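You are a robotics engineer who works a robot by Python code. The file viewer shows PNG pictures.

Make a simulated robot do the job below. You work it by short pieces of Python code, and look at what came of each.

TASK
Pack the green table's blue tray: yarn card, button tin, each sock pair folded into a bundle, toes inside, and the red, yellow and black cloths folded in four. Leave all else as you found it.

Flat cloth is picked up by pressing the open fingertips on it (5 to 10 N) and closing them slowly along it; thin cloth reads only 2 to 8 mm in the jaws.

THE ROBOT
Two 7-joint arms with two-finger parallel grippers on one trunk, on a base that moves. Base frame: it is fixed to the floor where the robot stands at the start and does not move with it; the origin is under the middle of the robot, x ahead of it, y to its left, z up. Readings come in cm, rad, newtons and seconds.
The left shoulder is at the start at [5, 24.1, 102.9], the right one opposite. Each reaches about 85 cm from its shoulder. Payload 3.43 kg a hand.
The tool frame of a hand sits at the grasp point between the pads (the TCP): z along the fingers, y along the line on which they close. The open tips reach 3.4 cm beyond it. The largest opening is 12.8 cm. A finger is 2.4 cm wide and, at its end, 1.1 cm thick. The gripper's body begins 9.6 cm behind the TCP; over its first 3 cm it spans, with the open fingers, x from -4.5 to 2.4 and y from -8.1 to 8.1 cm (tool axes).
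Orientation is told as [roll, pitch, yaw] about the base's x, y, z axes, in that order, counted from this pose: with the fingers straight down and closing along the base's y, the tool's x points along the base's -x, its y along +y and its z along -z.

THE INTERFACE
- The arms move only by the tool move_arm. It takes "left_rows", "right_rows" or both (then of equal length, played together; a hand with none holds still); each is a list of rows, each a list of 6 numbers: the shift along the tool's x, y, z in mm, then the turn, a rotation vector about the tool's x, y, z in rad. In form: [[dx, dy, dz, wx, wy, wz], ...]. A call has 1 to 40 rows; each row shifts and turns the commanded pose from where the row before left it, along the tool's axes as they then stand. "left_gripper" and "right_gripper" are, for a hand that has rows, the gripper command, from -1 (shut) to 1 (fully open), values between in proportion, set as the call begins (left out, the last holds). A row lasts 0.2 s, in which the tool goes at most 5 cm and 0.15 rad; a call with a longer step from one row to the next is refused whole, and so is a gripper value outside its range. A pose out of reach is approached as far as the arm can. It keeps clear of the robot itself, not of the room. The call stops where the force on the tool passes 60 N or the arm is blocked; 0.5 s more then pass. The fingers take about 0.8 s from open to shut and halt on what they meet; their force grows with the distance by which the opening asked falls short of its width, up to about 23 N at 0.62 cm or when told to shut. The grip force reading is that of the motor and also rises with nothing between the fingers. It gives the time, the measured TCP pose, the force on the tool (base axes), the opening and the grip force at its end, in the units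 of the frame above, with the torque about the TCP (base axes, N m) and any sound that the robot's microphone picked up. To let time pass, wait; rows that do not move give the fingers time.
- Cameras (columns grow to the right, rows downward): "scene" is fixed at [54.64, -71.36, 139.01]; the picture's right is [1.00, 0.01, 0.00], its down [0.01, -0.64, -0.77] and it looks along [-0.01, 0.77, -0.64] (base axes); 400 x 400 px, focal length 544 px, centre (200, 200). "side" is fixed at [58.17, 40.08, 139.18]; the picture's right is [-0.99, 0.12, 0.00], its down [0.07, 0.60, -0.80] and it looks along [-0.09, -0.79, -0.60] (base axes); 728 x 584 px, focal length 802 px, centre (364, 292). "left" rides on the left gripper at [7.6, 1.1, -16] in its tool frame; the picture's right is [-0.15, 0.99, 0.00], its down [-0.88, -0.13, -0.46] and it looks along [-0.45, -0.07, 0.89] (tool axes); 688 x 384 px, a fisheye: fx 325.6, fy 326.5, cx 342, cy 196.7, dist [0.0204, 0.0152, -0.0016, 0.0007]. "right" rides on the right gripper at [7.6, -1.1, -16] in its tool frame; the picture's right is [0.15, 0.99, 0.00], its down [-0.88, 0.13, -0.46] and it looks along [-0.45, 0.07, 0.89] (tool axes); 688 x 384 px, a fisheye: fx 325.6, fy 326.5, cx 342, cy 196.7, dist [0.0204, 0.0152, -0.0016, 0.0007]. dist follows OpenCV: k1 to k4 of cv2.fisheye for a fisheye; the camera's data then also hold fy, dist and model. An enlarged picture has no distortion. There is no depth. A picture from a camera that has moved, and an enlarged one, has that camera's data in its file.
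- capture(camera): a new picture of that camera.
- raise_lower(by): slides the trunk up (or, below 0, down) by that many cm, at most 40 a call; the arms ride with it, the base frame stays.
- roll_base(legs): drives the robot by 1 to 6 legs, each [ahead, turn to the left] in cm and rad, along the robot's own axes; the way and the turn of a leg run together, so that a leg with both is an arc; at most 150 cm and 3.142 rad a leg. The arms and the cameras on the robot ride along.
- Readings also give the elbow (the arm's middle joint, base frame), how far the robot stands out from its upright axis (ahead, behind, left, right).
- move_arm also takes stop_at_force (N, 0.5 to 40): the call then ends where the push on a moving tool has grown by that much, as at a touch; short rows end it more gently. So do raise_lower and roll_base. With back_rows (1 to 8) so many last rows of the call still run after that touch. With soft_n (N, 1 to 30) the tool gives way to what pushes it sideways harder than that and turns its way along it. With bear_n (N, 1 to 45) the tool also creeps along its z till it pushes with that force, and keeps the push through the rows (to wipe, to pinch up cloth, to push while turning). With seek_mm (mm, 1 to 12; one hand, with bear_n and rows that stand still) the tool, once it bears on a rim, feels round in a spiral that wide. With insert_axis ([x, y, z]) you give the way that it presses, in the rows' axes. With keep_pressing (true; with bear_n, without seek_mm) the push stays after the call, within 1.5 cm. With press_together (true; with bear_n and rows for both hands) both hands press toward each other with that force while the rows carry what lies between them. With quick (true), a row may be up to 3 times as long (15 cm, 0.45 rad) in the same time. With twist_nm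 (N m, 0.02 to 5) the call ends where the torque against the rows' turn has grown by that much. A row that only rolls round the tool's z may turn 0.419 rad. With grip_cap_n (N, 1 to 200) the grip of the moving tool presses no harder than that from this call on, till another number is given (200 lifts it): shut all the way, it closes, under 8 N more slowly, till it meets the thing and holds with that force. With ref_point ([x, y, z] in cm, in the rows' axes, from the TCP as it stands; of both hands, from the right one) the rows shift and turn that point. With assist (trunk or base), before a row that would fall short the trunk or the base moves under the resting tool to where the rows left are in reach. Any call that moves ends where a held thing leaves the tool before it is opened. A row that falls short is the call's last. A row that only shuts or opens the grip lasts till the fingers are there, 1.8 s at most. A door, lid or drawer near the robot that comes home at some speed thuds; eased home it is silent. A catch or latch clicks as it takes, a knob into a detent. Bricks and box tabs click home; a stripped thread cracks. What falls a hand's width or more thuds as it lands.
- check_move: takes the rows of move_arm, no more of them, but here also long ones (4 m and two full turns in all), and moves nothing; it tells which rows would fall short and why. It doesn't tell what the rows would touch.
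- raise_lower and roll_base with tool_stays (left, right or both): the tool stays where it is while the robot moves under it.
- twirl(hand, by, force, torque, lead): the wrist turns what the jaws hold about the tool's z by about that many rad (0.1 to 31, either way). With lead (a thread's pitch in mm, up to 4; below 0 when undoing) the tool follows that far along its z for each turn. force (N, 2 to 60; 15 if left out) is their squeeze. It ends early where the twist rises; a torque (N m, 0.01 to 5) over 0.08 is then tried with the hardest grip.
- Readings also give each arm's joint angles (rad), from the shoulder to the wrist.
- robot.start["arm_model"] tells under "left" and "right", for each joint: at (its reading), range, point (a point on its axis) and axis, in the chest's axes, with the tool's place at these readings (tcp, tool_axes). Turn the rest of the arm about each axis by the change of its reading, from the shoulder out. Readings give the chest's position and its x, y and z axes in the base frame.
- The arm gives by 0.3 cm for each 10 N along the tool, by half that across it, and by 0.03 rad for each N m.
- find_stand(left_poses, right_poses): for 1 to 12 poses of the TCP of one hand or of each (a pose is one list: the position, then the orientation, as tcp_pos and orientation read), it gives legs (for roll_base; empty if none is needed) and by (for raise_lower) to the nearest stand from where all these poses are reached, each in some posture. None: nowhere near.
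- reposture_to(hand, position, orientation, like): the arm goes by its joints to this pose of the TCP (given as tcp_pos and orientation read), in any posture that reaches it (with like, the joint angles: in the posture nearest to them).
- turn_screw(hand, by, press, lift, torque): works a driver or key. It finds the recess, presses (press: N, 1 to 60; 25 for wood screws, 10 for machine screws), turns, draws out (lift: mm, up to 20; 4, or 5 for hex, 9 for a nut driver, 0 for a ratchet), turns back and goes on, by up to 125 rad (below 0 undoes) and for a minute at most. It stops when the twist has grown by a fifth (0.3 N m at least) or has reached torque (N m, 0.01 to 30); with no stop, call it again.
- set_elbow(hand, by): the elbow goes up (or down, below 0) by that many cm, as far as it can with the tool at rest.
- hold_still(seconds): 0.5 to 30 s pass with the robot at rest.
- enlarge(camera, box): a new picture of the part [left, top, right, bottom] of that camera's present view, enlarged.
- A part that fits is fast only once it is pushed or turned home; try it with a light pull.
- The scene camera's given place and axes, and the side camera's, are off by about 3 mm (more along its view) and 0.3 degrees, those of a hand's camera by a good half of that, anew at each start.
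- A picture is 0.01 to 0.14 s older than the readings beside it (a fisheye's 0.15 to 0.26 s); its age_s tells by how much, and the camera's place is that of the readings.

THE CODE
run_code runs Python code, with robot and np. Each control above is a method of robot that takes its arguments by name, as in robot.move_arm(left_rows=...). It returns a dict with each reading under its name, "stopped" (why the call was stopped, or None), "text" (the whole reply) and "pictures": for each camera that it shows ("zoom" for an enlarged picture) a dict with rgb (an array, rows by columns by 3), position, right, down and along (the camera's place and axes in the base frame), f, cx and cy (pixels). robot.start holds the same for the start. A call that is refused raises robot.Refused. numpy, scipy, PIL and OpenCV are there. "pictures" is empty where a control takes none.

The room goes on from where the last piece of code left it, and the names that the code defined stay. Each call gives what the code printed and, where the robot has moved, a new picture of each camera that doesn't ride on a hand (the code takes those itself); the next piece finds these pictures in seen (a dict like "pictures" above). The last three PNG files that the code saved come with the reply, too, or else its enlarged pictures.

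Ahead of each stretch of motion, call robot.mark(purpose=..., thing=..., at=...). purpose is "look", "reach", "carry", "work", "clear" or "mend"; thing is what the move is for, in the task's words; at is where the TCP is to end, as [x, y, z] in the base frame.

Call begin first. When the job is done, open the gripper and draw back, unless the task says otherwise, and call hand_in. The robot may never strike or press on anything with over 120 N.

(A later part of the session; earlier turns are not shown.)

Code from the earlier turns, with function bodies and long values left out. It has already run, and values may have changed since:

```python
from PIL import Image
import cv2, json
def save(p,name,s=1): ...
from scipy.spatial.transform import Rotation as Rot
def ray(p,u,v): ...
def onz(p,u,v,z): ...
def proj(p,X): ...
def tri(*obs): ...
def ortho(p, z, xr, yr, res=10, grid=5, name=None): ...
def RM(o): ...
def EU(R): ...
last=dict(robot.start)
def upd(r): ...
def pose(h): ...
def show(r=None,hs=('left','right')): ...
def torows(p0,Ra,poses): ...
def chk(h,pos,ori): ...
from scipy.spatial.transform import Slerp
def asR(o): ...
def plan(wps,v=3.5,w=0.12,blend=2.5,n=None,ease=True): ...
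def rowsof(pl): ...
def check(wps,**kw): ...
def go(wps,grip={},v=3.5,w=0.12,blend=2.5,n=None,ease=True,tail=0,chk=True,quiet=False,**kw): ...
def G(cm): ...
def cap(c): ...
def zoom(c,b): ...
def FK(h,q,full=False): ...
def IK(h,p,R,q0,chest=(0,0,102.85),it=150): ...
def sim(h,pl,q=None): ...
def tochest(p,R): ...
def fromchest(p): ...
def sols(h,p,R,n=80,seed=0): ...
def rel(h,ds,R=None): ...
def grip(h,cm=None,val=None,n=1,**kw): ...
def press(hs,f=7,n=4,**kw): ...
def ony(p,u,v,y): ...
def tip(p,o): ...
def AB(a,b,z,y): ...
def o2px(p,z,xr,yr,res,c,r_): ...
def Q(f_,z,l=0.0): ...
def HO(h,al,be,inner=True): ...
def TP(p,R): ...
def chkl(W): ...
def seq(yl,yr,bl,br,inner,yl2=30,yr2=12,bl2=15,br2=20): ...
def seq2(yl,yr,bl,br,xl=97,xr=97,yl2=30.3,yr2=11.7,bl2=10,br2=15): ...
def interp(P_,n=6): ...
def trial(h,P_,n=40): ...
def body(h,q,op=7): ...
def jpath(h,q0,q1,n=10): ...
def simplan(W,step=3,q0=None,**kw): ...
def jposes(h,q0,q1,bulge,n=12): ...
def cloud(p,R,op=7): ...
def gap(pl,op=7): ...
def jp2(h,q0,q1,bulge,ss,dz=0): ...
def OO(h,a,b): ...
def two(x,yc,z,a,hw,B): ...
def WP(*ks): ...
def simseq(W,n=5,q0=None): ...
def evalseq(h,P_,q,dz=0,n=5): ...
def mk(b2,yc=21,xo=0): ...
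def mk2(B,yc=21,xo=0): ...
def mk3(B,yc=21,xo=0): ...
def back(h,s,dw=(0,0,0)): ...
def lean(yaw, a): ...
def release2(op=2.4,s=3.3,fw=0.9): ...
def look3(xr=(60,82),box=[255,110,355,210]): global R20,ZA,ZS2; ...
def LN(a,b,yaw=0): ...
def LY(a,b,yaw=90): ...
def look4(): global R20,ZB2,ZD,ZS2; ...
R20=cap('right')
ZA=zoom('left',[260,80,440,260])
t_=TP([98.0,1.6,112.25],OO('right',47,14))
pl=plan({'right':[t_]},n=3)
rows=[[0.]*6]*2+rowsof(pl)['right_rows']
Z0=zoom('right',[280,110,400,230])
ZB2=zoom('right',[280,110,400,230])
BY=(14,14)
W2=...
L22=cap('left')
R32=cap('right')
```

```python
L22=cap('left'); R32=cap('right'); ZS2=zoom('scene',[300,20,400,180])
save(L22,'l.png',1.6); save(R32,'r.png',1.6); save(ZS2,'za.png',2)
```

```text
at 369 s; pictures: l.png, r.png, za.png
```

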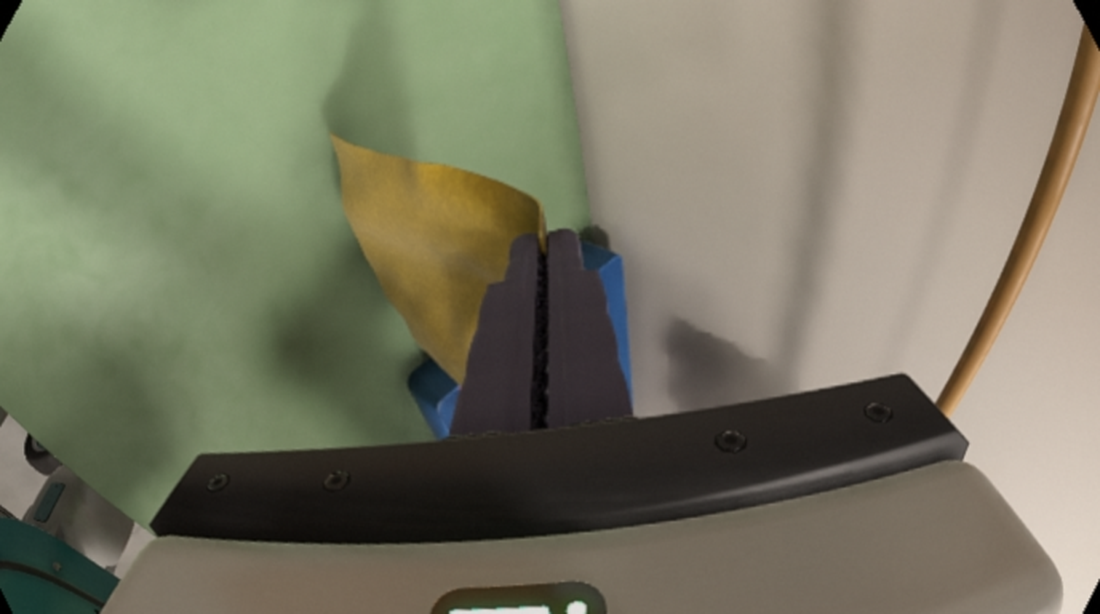

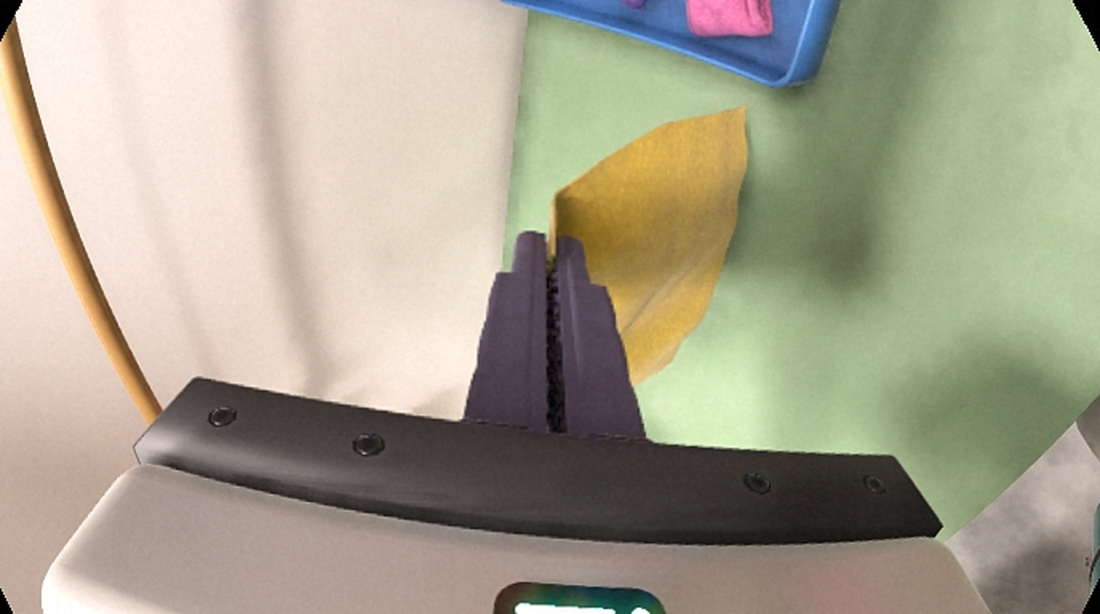

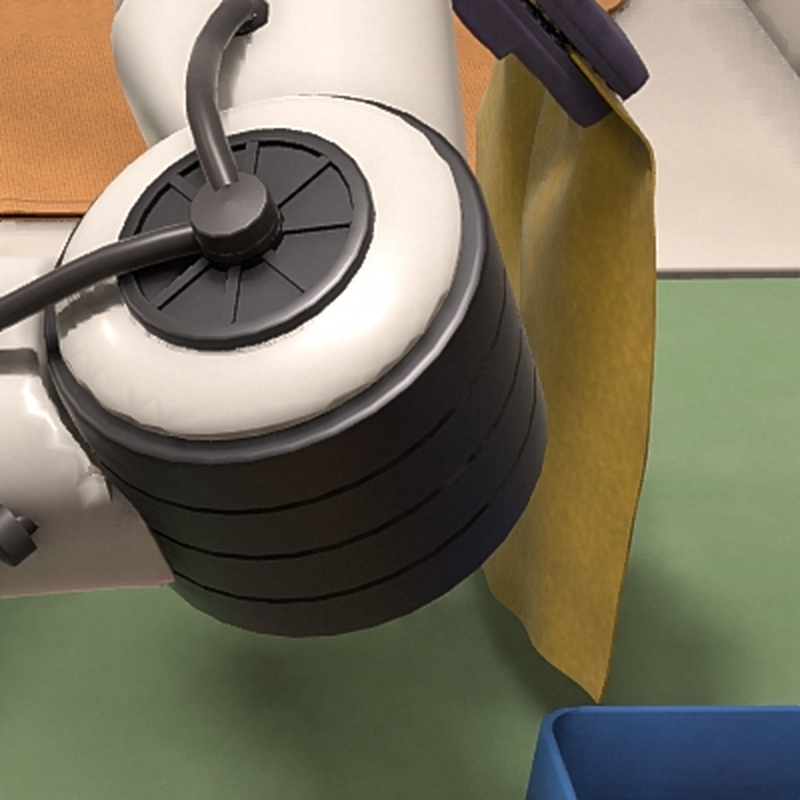

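```python
print(tri((R32,745/1.6,107/1.6),(ZS2,600/2,700/2)),ony(L22,331/1.6,134/1.6,33.2))
yc=21.6
W3=WP(two(77.3,21.5,100.9,-50,9.55,BY),two(74,yc,98.2,-56,9.6,BY),two(68.7,yc,93,-68,9.6,BY),two(62.8,yc,86.5,-84,9.6,BY))
print(check(W3,v=1.9,w=0.06,blend=1.5))
robot.mark(purpose='work',thing='yellow cloth',at=[float(x) for x in W3['left'][-1][0]])
r=go(W3,v=1.9,w=0.06,blend=1.5)
L23=cap('left'); R33=cap('right')
a=ortho(L23,78.15,(55,85),(4,38),res=18,grid=2); b=ortho(R33,78.15,(55,85),(4,38),res=18,grid=2)
Image.fromarray(np.hstack([a,b])).save('o1.png'); save(L23,'l.png',1.6); save(R33,'r.png',1.6)
```

```text
(array([81.87,  8.48, 82.58]), [0.47, 0.47]) [79.24 33.2  82.89]
14 rows: every row is in reach
t 372.1 stopped None base [29.7, 9.64, 0.011] chest [29.75, 9.26, 102.72] out [41.0, 28.0, 60.0, 38.0]
  left [62.54, 32.02, 89.72] [0.11, -0.241, -1.597] F [-0.2, 0.6, 1.9] open 0.2 gf 13.6 q [1.613, 1.265, -1.216, 2.334, 1.876, -1.58, -0.478] elb [45.4, 62.5, 103.9]
  right [62.51, 11.15, 89.79] [-0.108, -0.246, 1.597] F [-2.4, 2.4, -2.0] open 0.2 gf 12.1 q [1.559, 0.326, -1.211, 2.103, 1.588, -1.662, 0.195] elb [64.9, -22.8, 103.1]
at 372 s; pictures: scene, side, o1.png, l.png, r.png
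```

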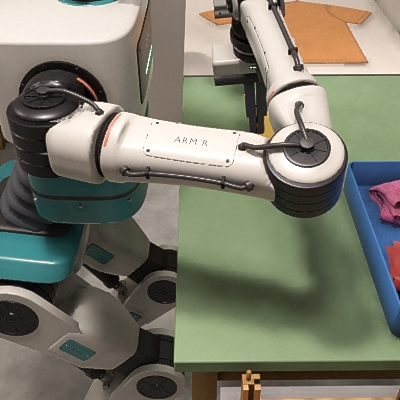

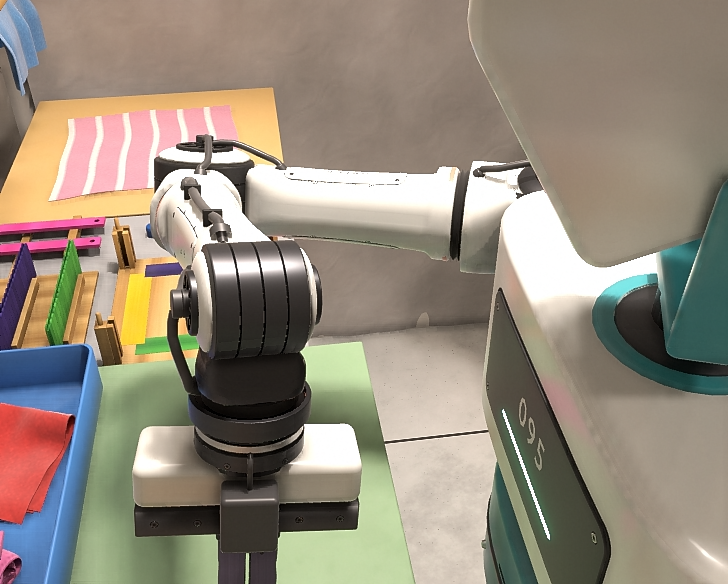

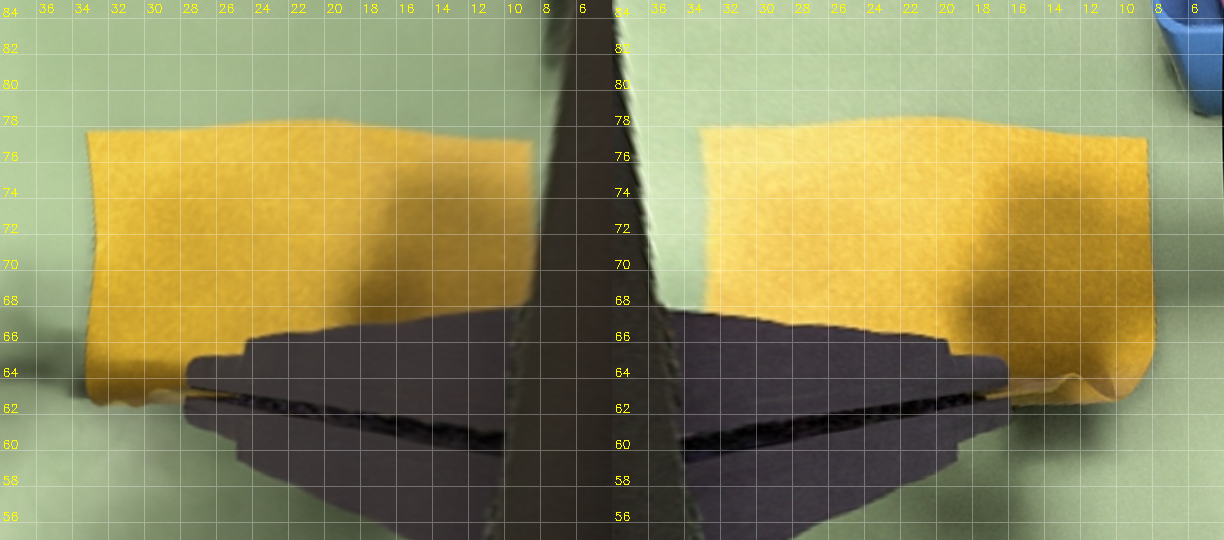

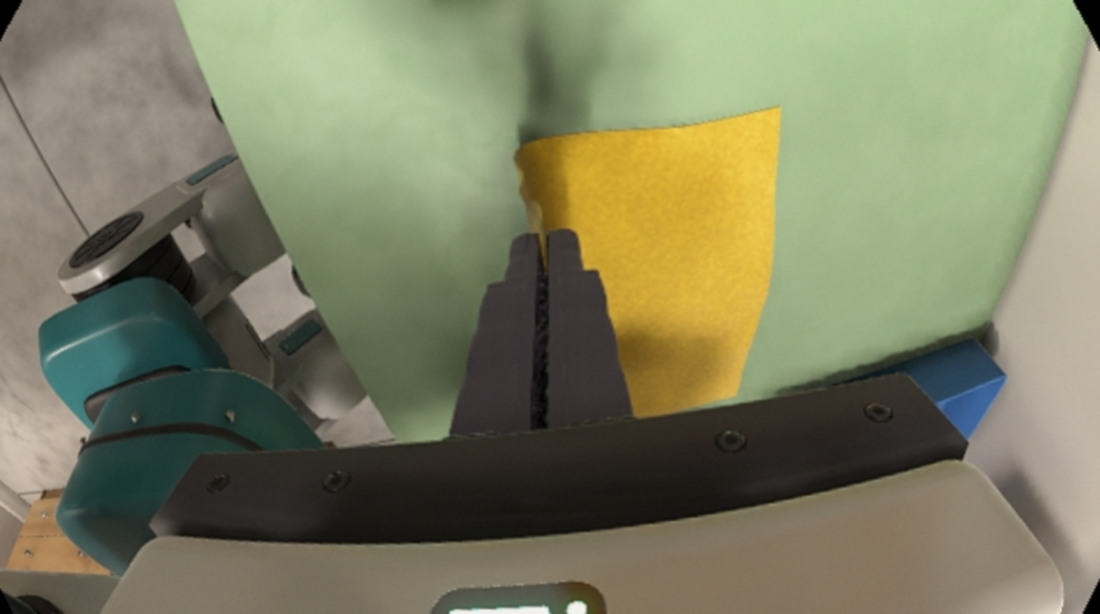

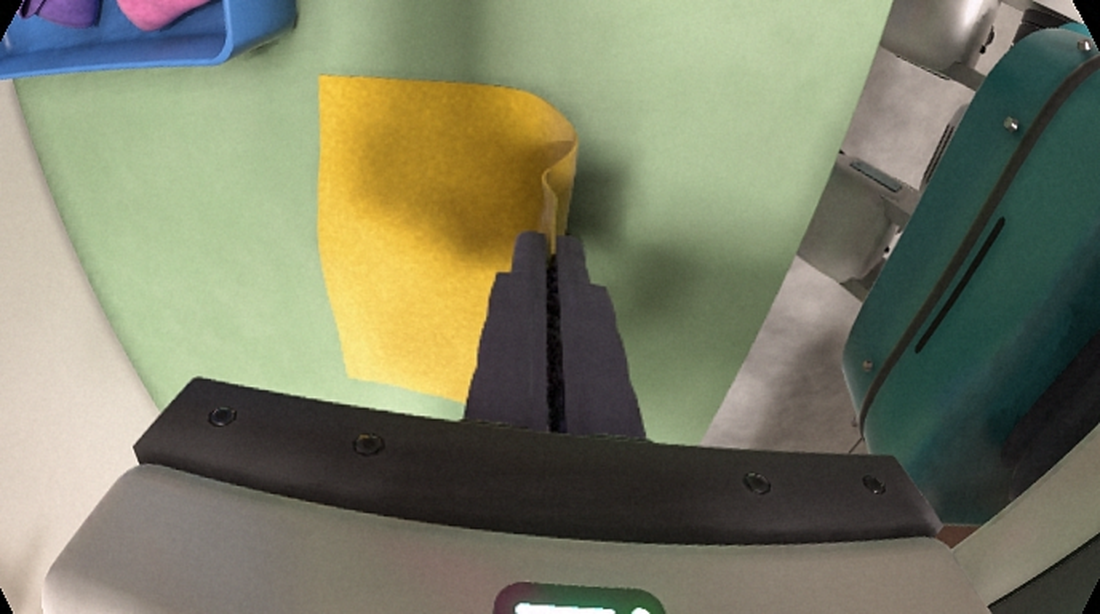

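```python
W4=WP(two((67.1,66.9),21.35,85.3,-97,9.7,BY),two((71.5,71.1),21.1,83,-110,9.8,BY),two((74.9,74.35),20.95,79.9,-120,9.85,BY))
print(check(W4,v=1.7,w=0.07,blend=1.2))
robot.mark(purpose='work',thing='yellow cloth',at=[float(x) for x in W4['left'][-1][0]])
r=go(W4,v=1.7,w=0.07,blend=1.2)
L24=cap('left'); R34=cap('right')
save(L24,'l.png',1.6); save(R34,'r.png',1.6)
a=ortho(L24,78.15,(60,88),(4,38),res=18,grid=2); b=ortho(R34,78.15,(60,88),(4,38),res=18,grid=2)
Image.fromarray(np.hstack([a,b])).save('o1.png')
```

```text
12 rows: every row is in reach
t 375.2 stopped None base [29.7, 9.64, 0.011] chest [29.73, 9.26, 102.75] out [64.0, 28.0, 47.0, 33.0]
  left [76.52, 31.61, 82.71] [-0.532, -0.213, -1.45] F [-1.5, -0.5, 1.5] open 0.2 gf 13.5 q [1.531, 0.627, -1.501, 1.143, 2.014, -1.904, -0.909] elb [60.7, 50.2, 101.8]
  right [76.0, 10.27, 82.77] [0.536, -0.213, 1.445] F [-0.4, 1.0, -2.5] open 0.2 gf 12.3 q [1.41, 0.099, -1.241, 0.96, 1.829, -1.861, -0.557] elb [65.7, -15.8, 98.4]
at 375 s; pictures: scene, side, l.png, r.png, o1.png
```

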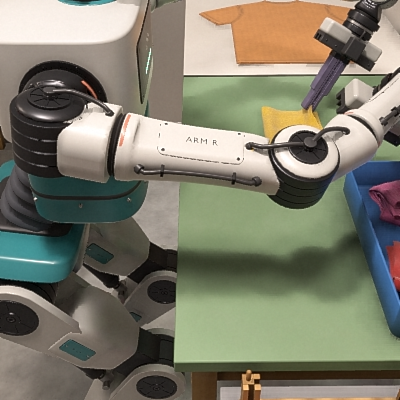

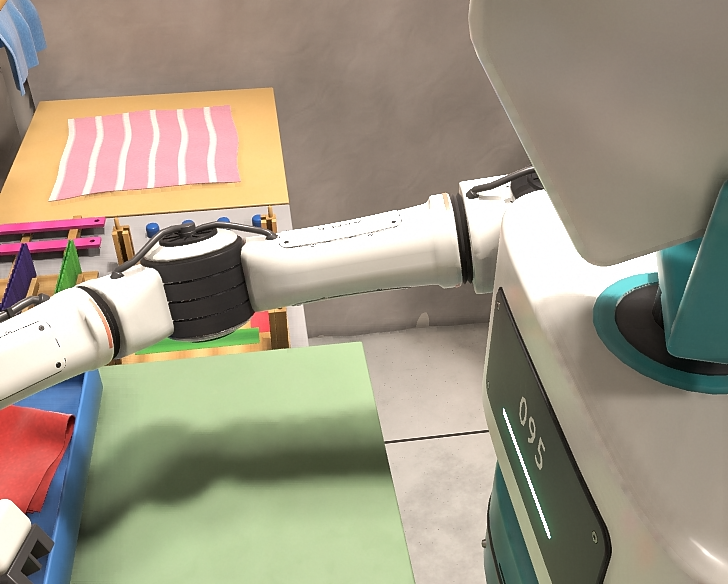

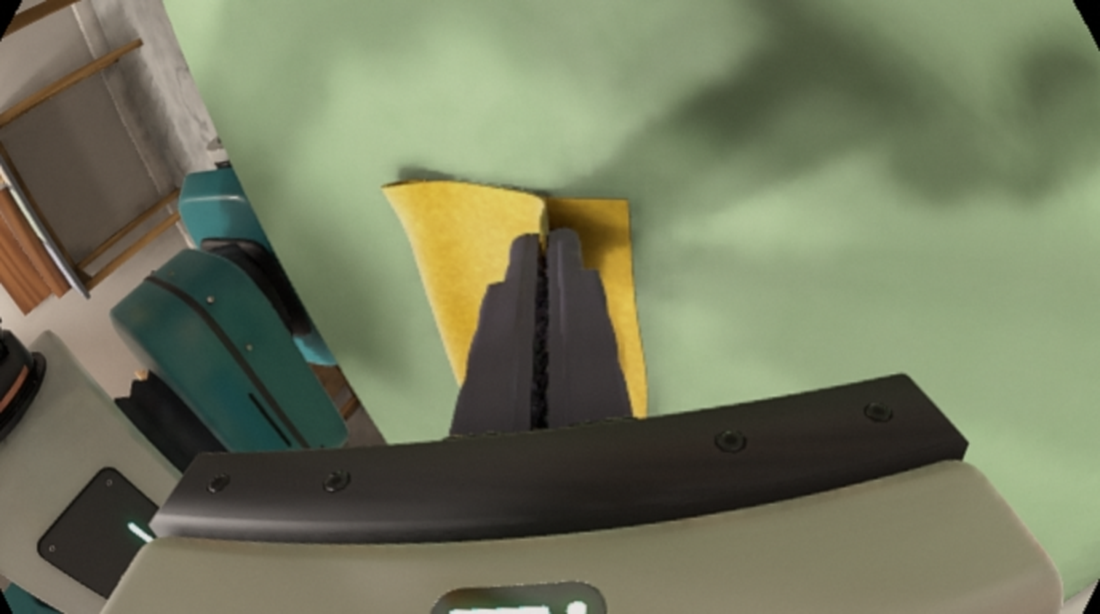

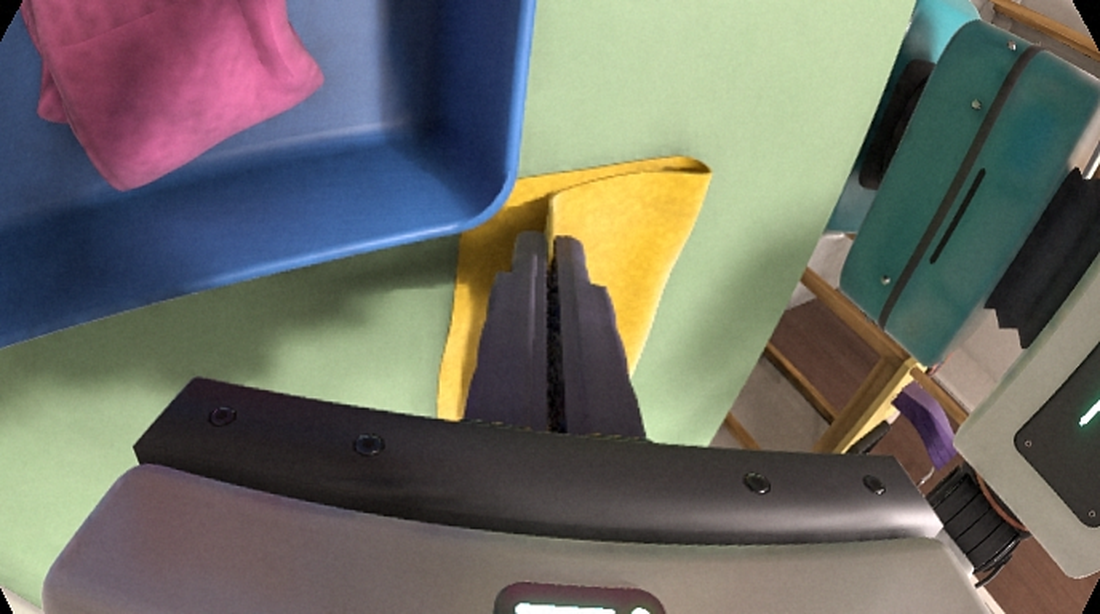

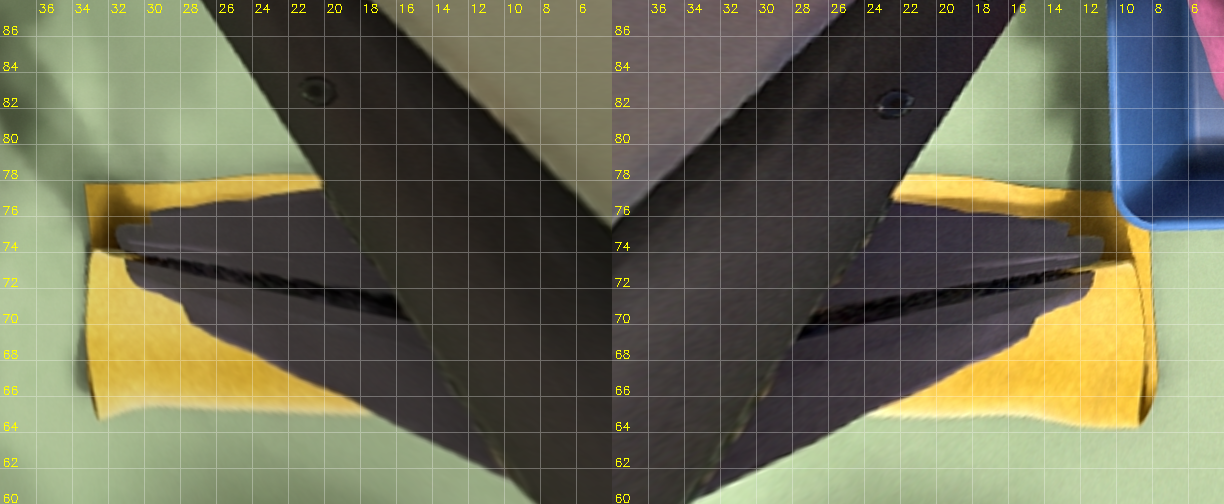

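```python
robot.mark(purpose='clear',thing='yellow cloth',at=[float(x) for x in back('left',3.3,(0.9,0,0))[0]])
release2()
PO=TP([73,42,89],OO('left',-86,22)); RP=RM([0,0,np.pi-1e-3])
W5={'left':[(np.array([77,38,89.5]),OO('left',-105,17)),PO],'right':[(np.array([73.5,14.5,87.8]),Slerp([0,1],Rot.from_matrix([pose('right')[1],RP]))(0.45).as_matrix()),(np.array([66.3,20.8,85.5]),RP)]}
print(gap(plan(W5,v=2.5,w=0.13),6)); print(check(W5,v=2.5,w=0.13))
pl=plan(W5,v=2.5,w=0.13); print([round(float(cloud(*x,6)[:,2].min()),1) for x in pl['right']])
robot.mark(purpose='reach',thing='yellow cloth',at=[66.3,20.8,85.5])
r=go(W5,grip={'right':G(6.3),'left':G(6)},v=2.5,w=0.13)
L25=cap('left'); R35=cap('right')
a=ortho(L25,78.5,(60,84),(4,38),res=18,grid=2); b=ortho(R35,78.5,(60,84),(4,38),res=18,grid=2)
save(L25,'l.png',1.6); save(R35,'r.png',1.6); Image.fromarray(np.hstack([a,b])).save('o1.png')
```

```text
t 377.3 stopped None base [29.7, 9.64, 0.011] chest [29.74, 9.26, 102.62] out [66.0, 28.0, 44.0, 31.0]
  left [79.0, 32.36, 85.54] [-0.534, -0.215, -1.45] F [-1.2, -0.4, 0.6] open 2.41 gf 0.0 q [1.625, 0.543, -1.58, 0.949, 2.059, -1.967, -1.005] elb [62.0, 47.9, 104.1]
  right [78.46, 9.5, 85.56] [0.536, -0.213, 1.445] F [1.2, -0.6, -3.7] open 2.41 gf 0.1 q [1.491, 0.035, -1.225, 0.766, 1.826, -1.936, -0.653] elb [65.9, -13.8, 100.8]
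[18.44 17.72 16.83 15.95 15.18 14.53 14.   13.35 12.96 12.7  12.38 12.49 12.74 13.15 13.67 13.85]
16 rows: every row is in reach
[81.0, 81.4, 81.8, 82.2, 82.7, 83.1, 83.5, 83.6, 83.4, 83.2, 83.0, 82.8, 82.6, 82.3, 82.2, 82.1]
t 381.0 stopped None base [29.7, 9.64, 0.011] chest [29.75, 9.25, 102.84] out [49.0, 28.0, 59.0, 30.0]
  left [72.8, 43.29, 92.14] [0.072, -0.384, -1.597] F [-0.5, -0.3, 1.1] open 6.02 gf 0.1 q [1.714, 1.288, -1.389, 1.724, 1.979, -1.644, -1.075] elb [44.8, 62.7, 104.7]
  right [66.32, 20.78, 85.5] [-0.002, 0.002, 3.142] F [0.7, 3.0, -0.4] open 6.32 gf 0.1 q [1.681, -0.112, -1.484, 1.477, 1.67, -1.655, -1.538] elb [65.3, -9.2, 106.4]
at 381 s; pictures: scene, side, l.png, r.png, o1.png
```

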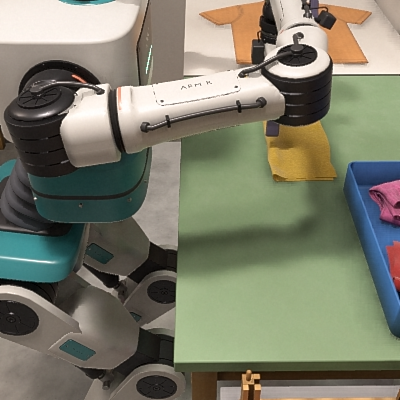

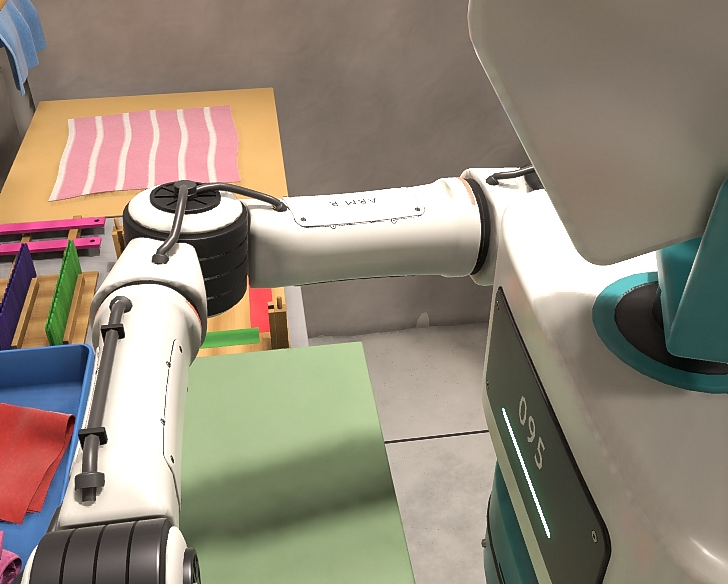

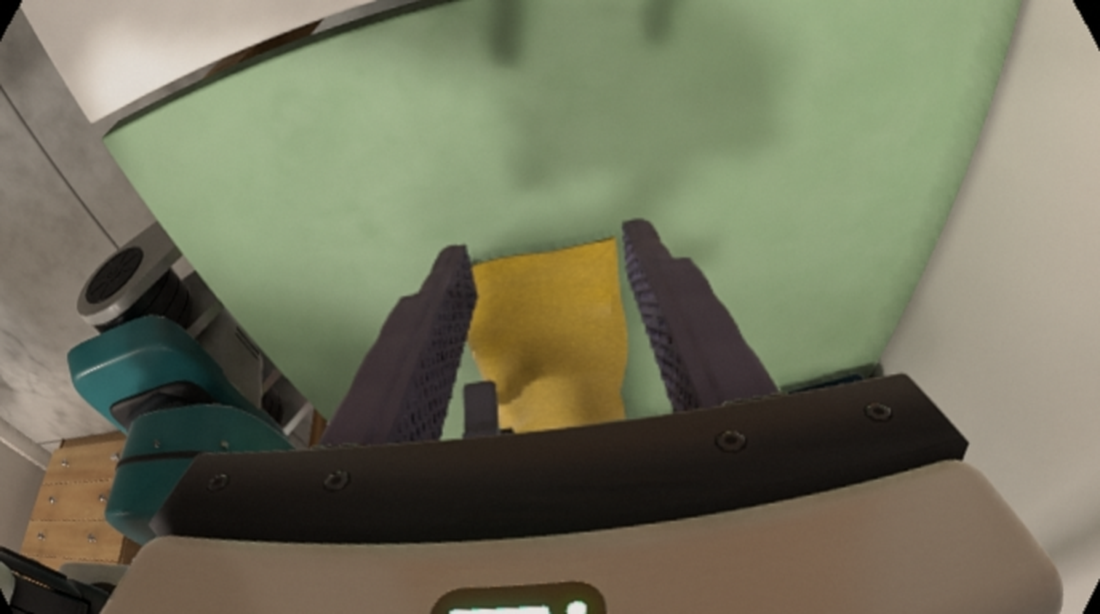

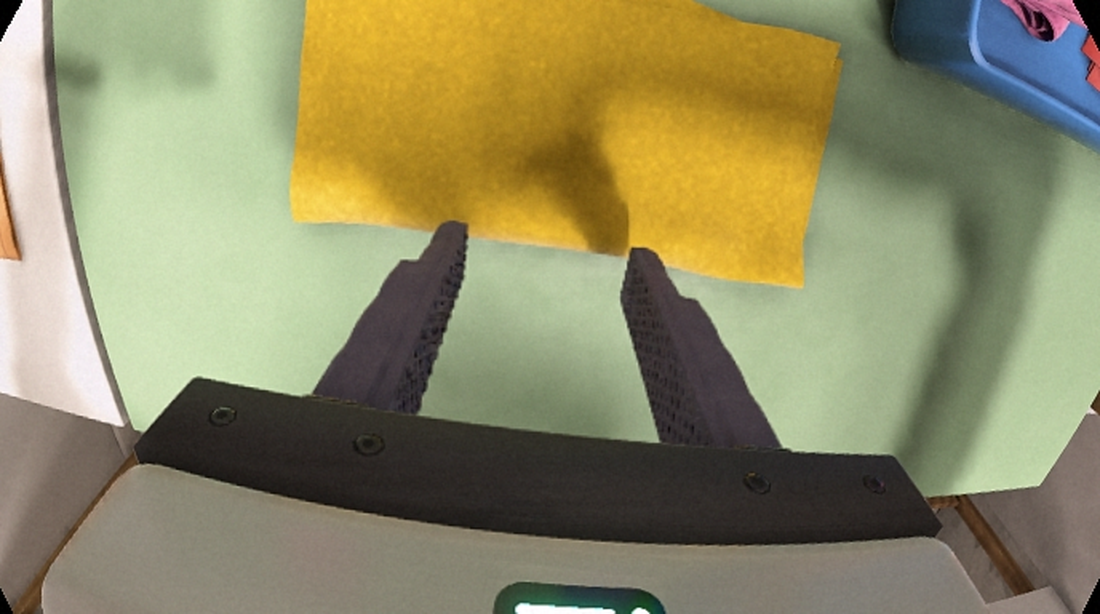

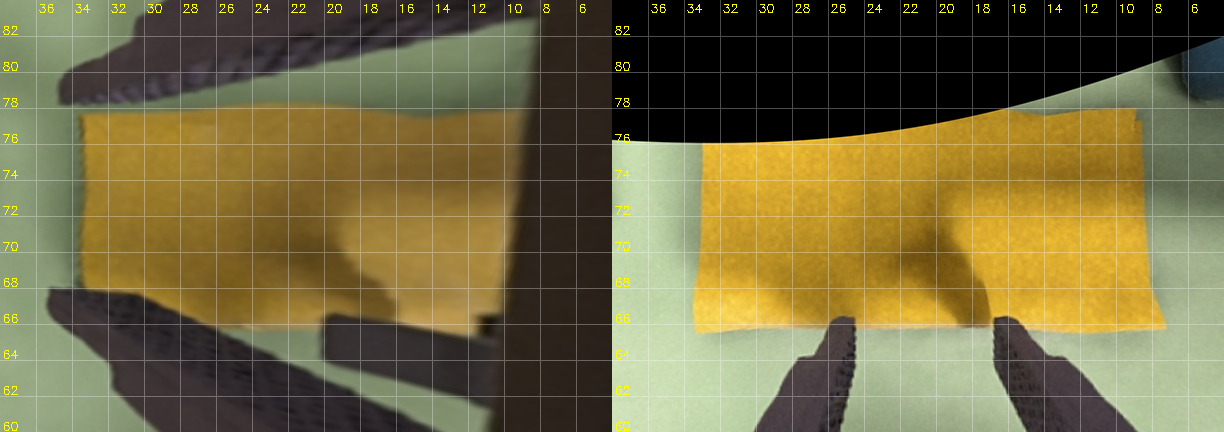

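```python
robot.mark(purpose='reach',thing='yellow cloth',at=[66.5,20.75,81.6])
go({'right':[([66.5,20.75,81.85],RP)]},v=1.4)
press('right',3,4,keep_pressing=True)
robot.mark(purpose='work',thing='yellow cloth',at=[64.0,20.75,82.2])
press('right',3,2,right_gripper=-1,grip_cap_n=7)
print('opening',last['right_opening'])
if last['right_opening']<0.9:
    go({'right':[([66.1,20.75,82.4],RP),([64.0,20.75,82.5],RP)]},v=0.9,blend=0.5)
def look3(xr=(60,82),box=[255,110,355,210]):
    global ZA,ZS2,R20
    ZA=zoom('left',[275,130,415,270]); R20=cap('right'); ZS2=zoom('scene',box)
    save(ZA,'za.png',1.2); save(ZS2,'zb.png',2)
    a=ortho(ZA,78.2,xr,(4,38),res=18,grid=2); b=ortho(ZS2,78.2,xr,(4,38),res=18,grid=2); c=ortho(R20,78.2,xr,(4,38),res=18,grid=2)
    Image.fromarray(np.vstack([np.hstack([a,b]),np.hstack([c,cv2.resize(np.asarray(R20['rgb']).astype(np.uint8),c.shape[1::-1])])])).save('o1.png')
look3()
```

```text
t 382.4 stopped None base [29.7, 9.64, 0.011] chest [29.74, 9.26, 102.84] out [49.0, 28.0, 59.0, 30.0]
  right [66.44, 20.68, 81.83] [0.0, 0.0, 3.14] F [-1.7, 1.1, -1.6] open 6.32 gf 0.0 q [1.616, -0.105, -1.536, 1.491, 1.614, -1.604, -1.536] elb [65.5, -9.4, 104.3]
t 383.4 stopped None base [29.7, 9.64, 0.011] chest [29.7, 9.24, 102.86] out [49.0, 28.0, 59.0, 30.0]
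  right [66.46, 20.69, 81.58] [0.0, 0.003, 3.14] F [-3.2, -0.2, 4.2] open 6.32 gf 0.3 q [1.613, -0.106, -1.539, 1.491, 1.607, -1.6, -1.534] elb [65.5, -9.3, 104.2]
t 389.6 stopped None base [29.7, 9.64, 0.011] chest [29.72, 9.25, 102.84] out [49.0, 28.0, 59.0, 30.0]
  right [66.51, 20.72, 81.6] [0.0, 0.004, -3.14] F [-2.3, 1.3, 4.2] open 0.37 gf 7.7 q [1.611, -0.106, -1.536, 1.489, 1.606, -1.604, -1.539] elb [65.5, -9.3, 104.1]
opening 0.37
t 391.1 stopped None base [29.7, 9.64, 0.011] chest [29.74, 9.26, 102.84] out [49.0, 28.0, 59.0, 30.0]
  right [63.97, 20.8, 82.4] [0.0, -0.005, -3.14] F [-2.3, 2.8, -2.6] open 0.37 gf 8.7 q [1.618, -0.11, -1.517, 1.562, 1.623, -1.621, -1.461] elb [65.4, -9.2, 104.4]
at 391 s; pictures: scene, side, za.png, zb.png, o1.png
```

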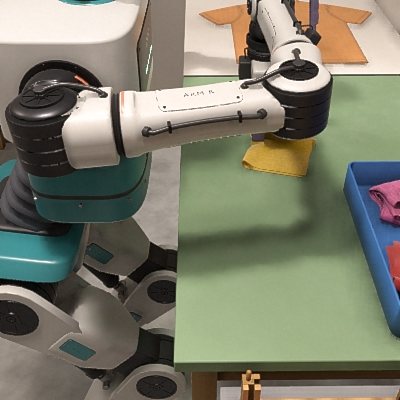

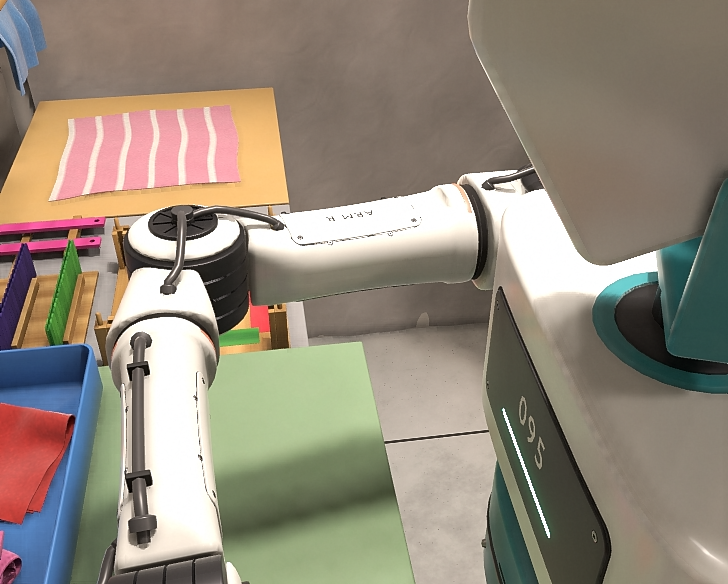

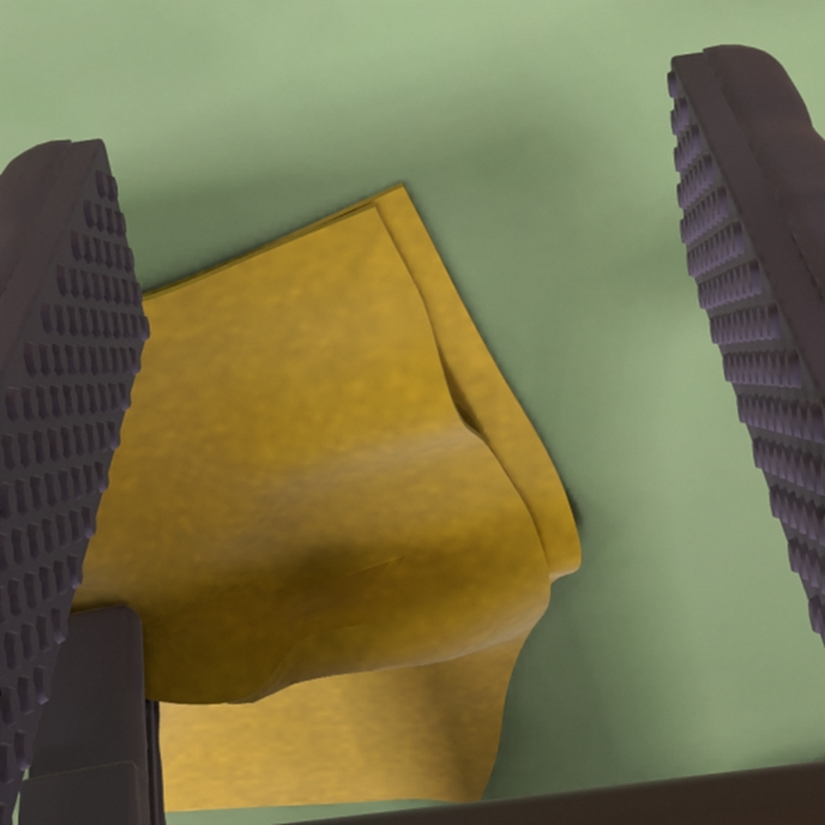

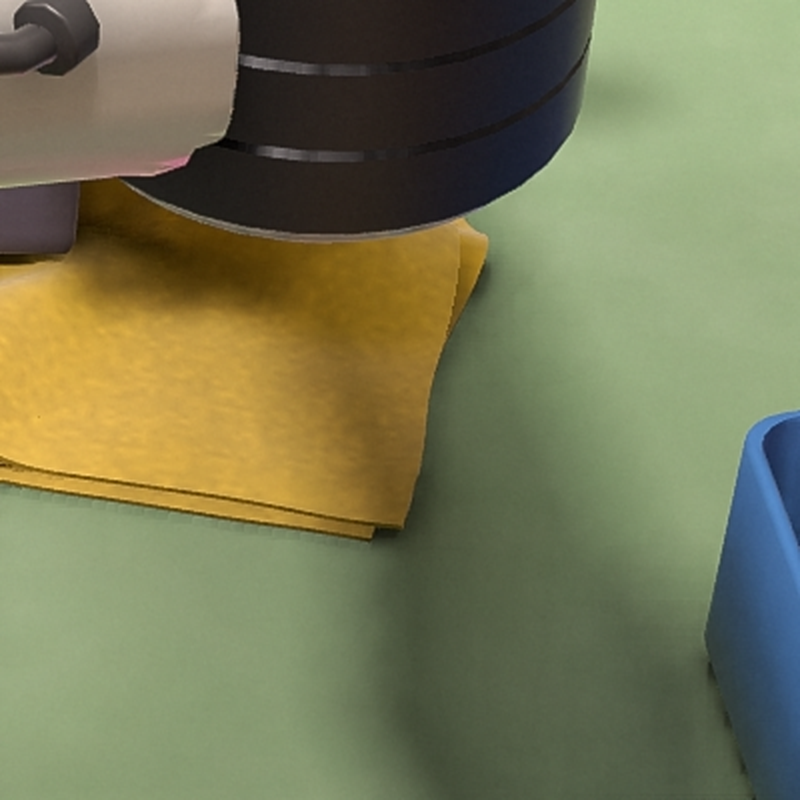

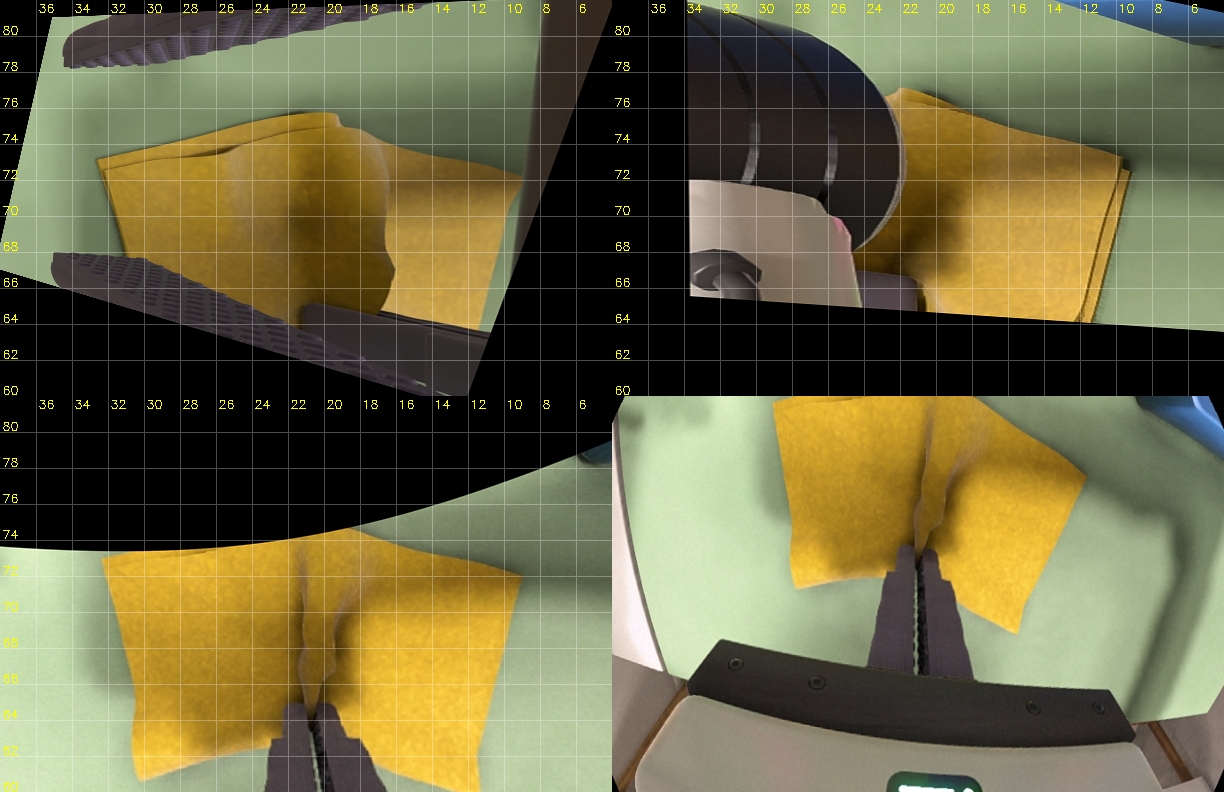

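```python
robot.mark(purpose='reach',thing='yellow cloth',at=[69.0,20.6,84.4])
a=dict(right_rows=[[0.]*6]+rel('right',[[0,0,0.5],[0,0,0.9],[0.3,0,1.0],[0.9,-0.05,0.5],[1.5,-0.05,0.0],[1.3,-0.05,-0.3],[0.7,0,-0.4],[0.3,0,-0.2]]),right_gripper=G(6.0),grip_cap_n=200)
show(upd(robot.move_arm(**a)),['right'])
look3(box=[240,110,340,210])
```

```text
t 394.5 stopped None base [29.7, 9.64, 0.011] chest [29.74, 9.26, 102.84] out [50.0, 28.0, 59.0, 30.0]
  right [69.02, 20.63, 84.4] [0.0, -0.007, 3.135] F [0.3, 3.1, -1.8] open 5.95 gf 0.1 q [1.639, -0.115, -1.48, 1.381, 1.628, -1.665, -1.625] elb [65.3, -9.0, 105.1]
at 395 s; pictures: scene, side, za.png, zb.png, o1.png
```

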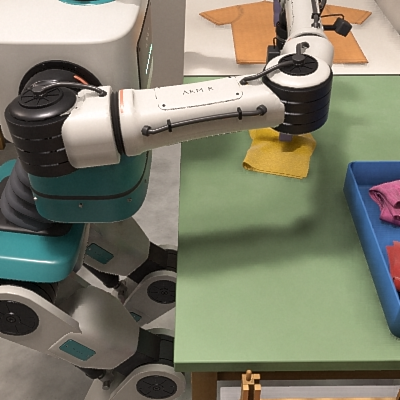

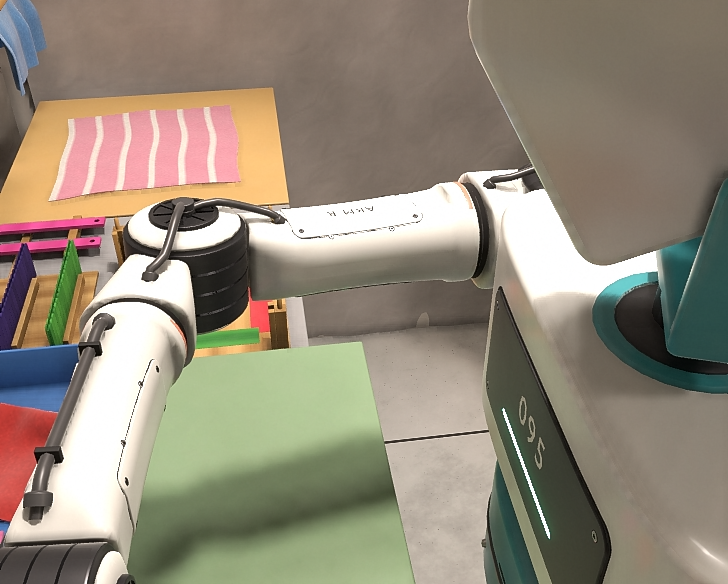

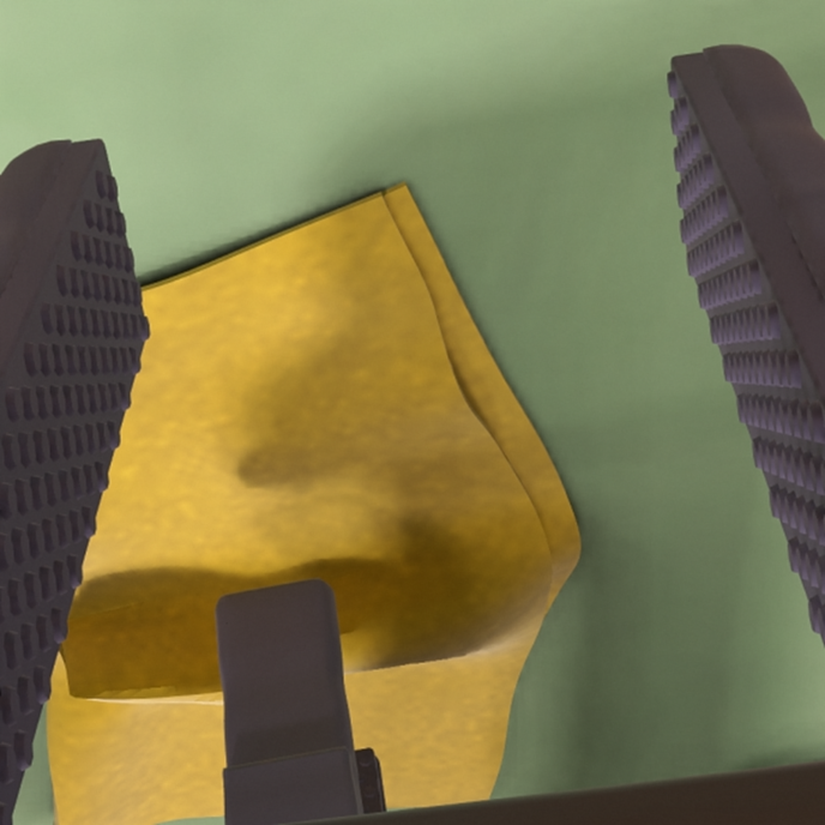

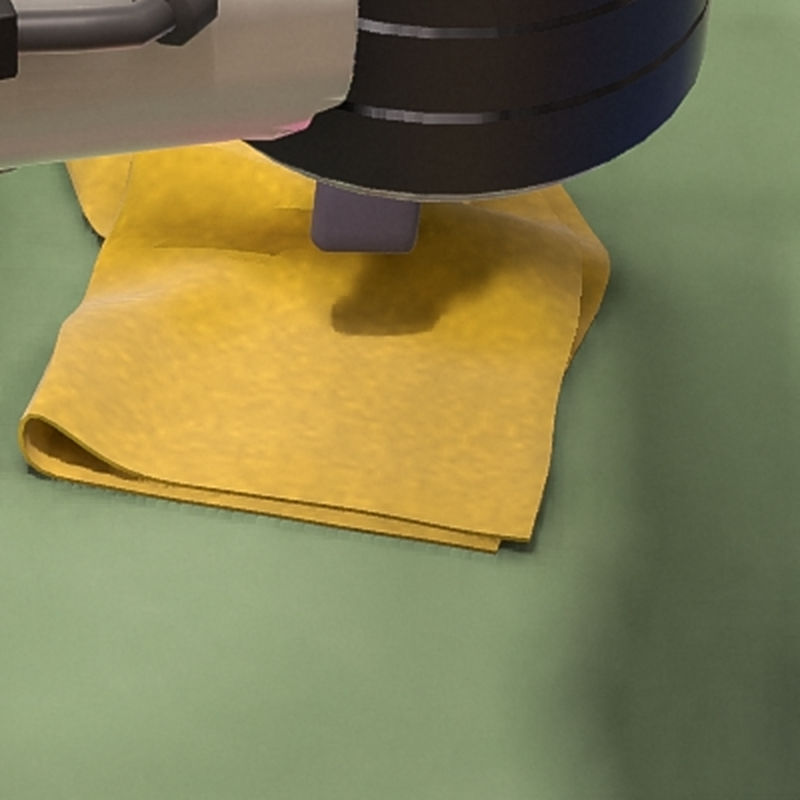

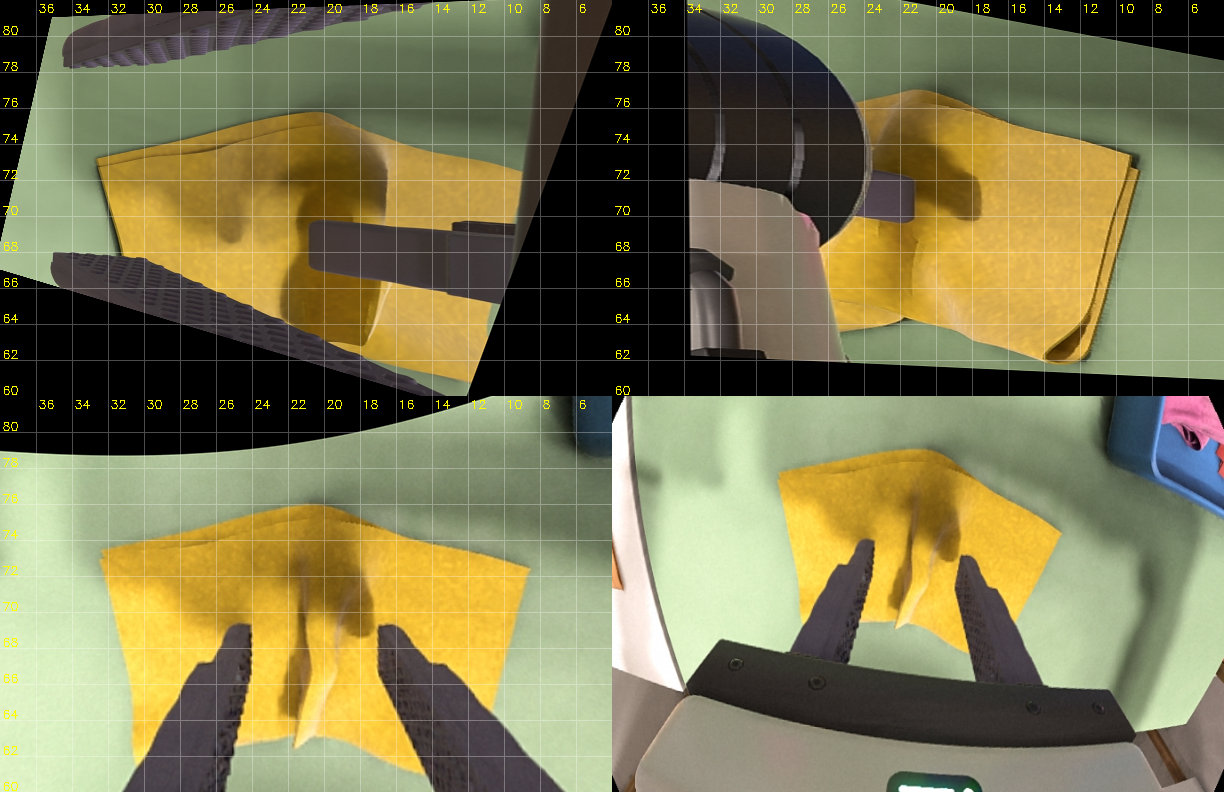

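```python
robot.mark(purpose='reach',thing='yellow cloth',at=[69.3,20.65,81.9])
go({'right':[([69.3,20.65,81.9],RP)]},v=1.0)
grip('right',val=-1,n=1,grip_cap_n=18)
R36=cap('right'); save(R36,'r.png',1.4)
robot.mark(purpose='carry',thing='yellow cloth',at=[69.5,20.4,87.0])
go({'right':[([69.5,20.4,87.0],RP)]},v=1.5)
look3(box=[245,100,345,200]); save(R36,'za.png',1.4)
```

```text
t 396.0 stopped None base [29.7, 9.64, 0.011] chest [29.74, 9.26, 102.81] out [50.0, 28.0, 59.0, 30.0]
  right [69.31, 20.66, 81.81] [0.002, 0.002, -3.14] F [-0.7, 2.5, -1.6] open 5.95 gf 0.0 q [1.616, -0.113, -1.538, 1.388, 1.607, -1.607, -1.635] elb [65.4, -9.1, 104.3]
t 397.8 stopped None base [29.7, 9.64, 0.011] chest [29.74, 9.26, 102.81] out [50.0, 28.0, 59.0, 30.0]
  right [69.32, 20.65, 81.89] [0.002, 0.002, -3.14] F [-0.6, 3.7, -1.2] open 1.22 gf 15.0 q [1.616, -0.113, -1.536, 1.388, 1.607, -1.609, -1.635] elb [65.4, -9.1, 104.3]
t 399.5 stopped None base [29.7, 9.64, 0.011] chest [29.74, 9.26, 102.81] out [50.0, 28.0, 59.0, 30.0]
  right [69.5, 20.43, 87.02] [0.002, 0.002, -3.14] F [-0.7, 1.1, 0.2] open 1.19 gf 17.0 q [1.691, -0.115, -1.456, 1.36, 1.665, -1.696, -1.649] elb [65.2, -9.1, 106.7]
at 400 s; pictures: scene, side, zb.png, o1.png, za.png
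```

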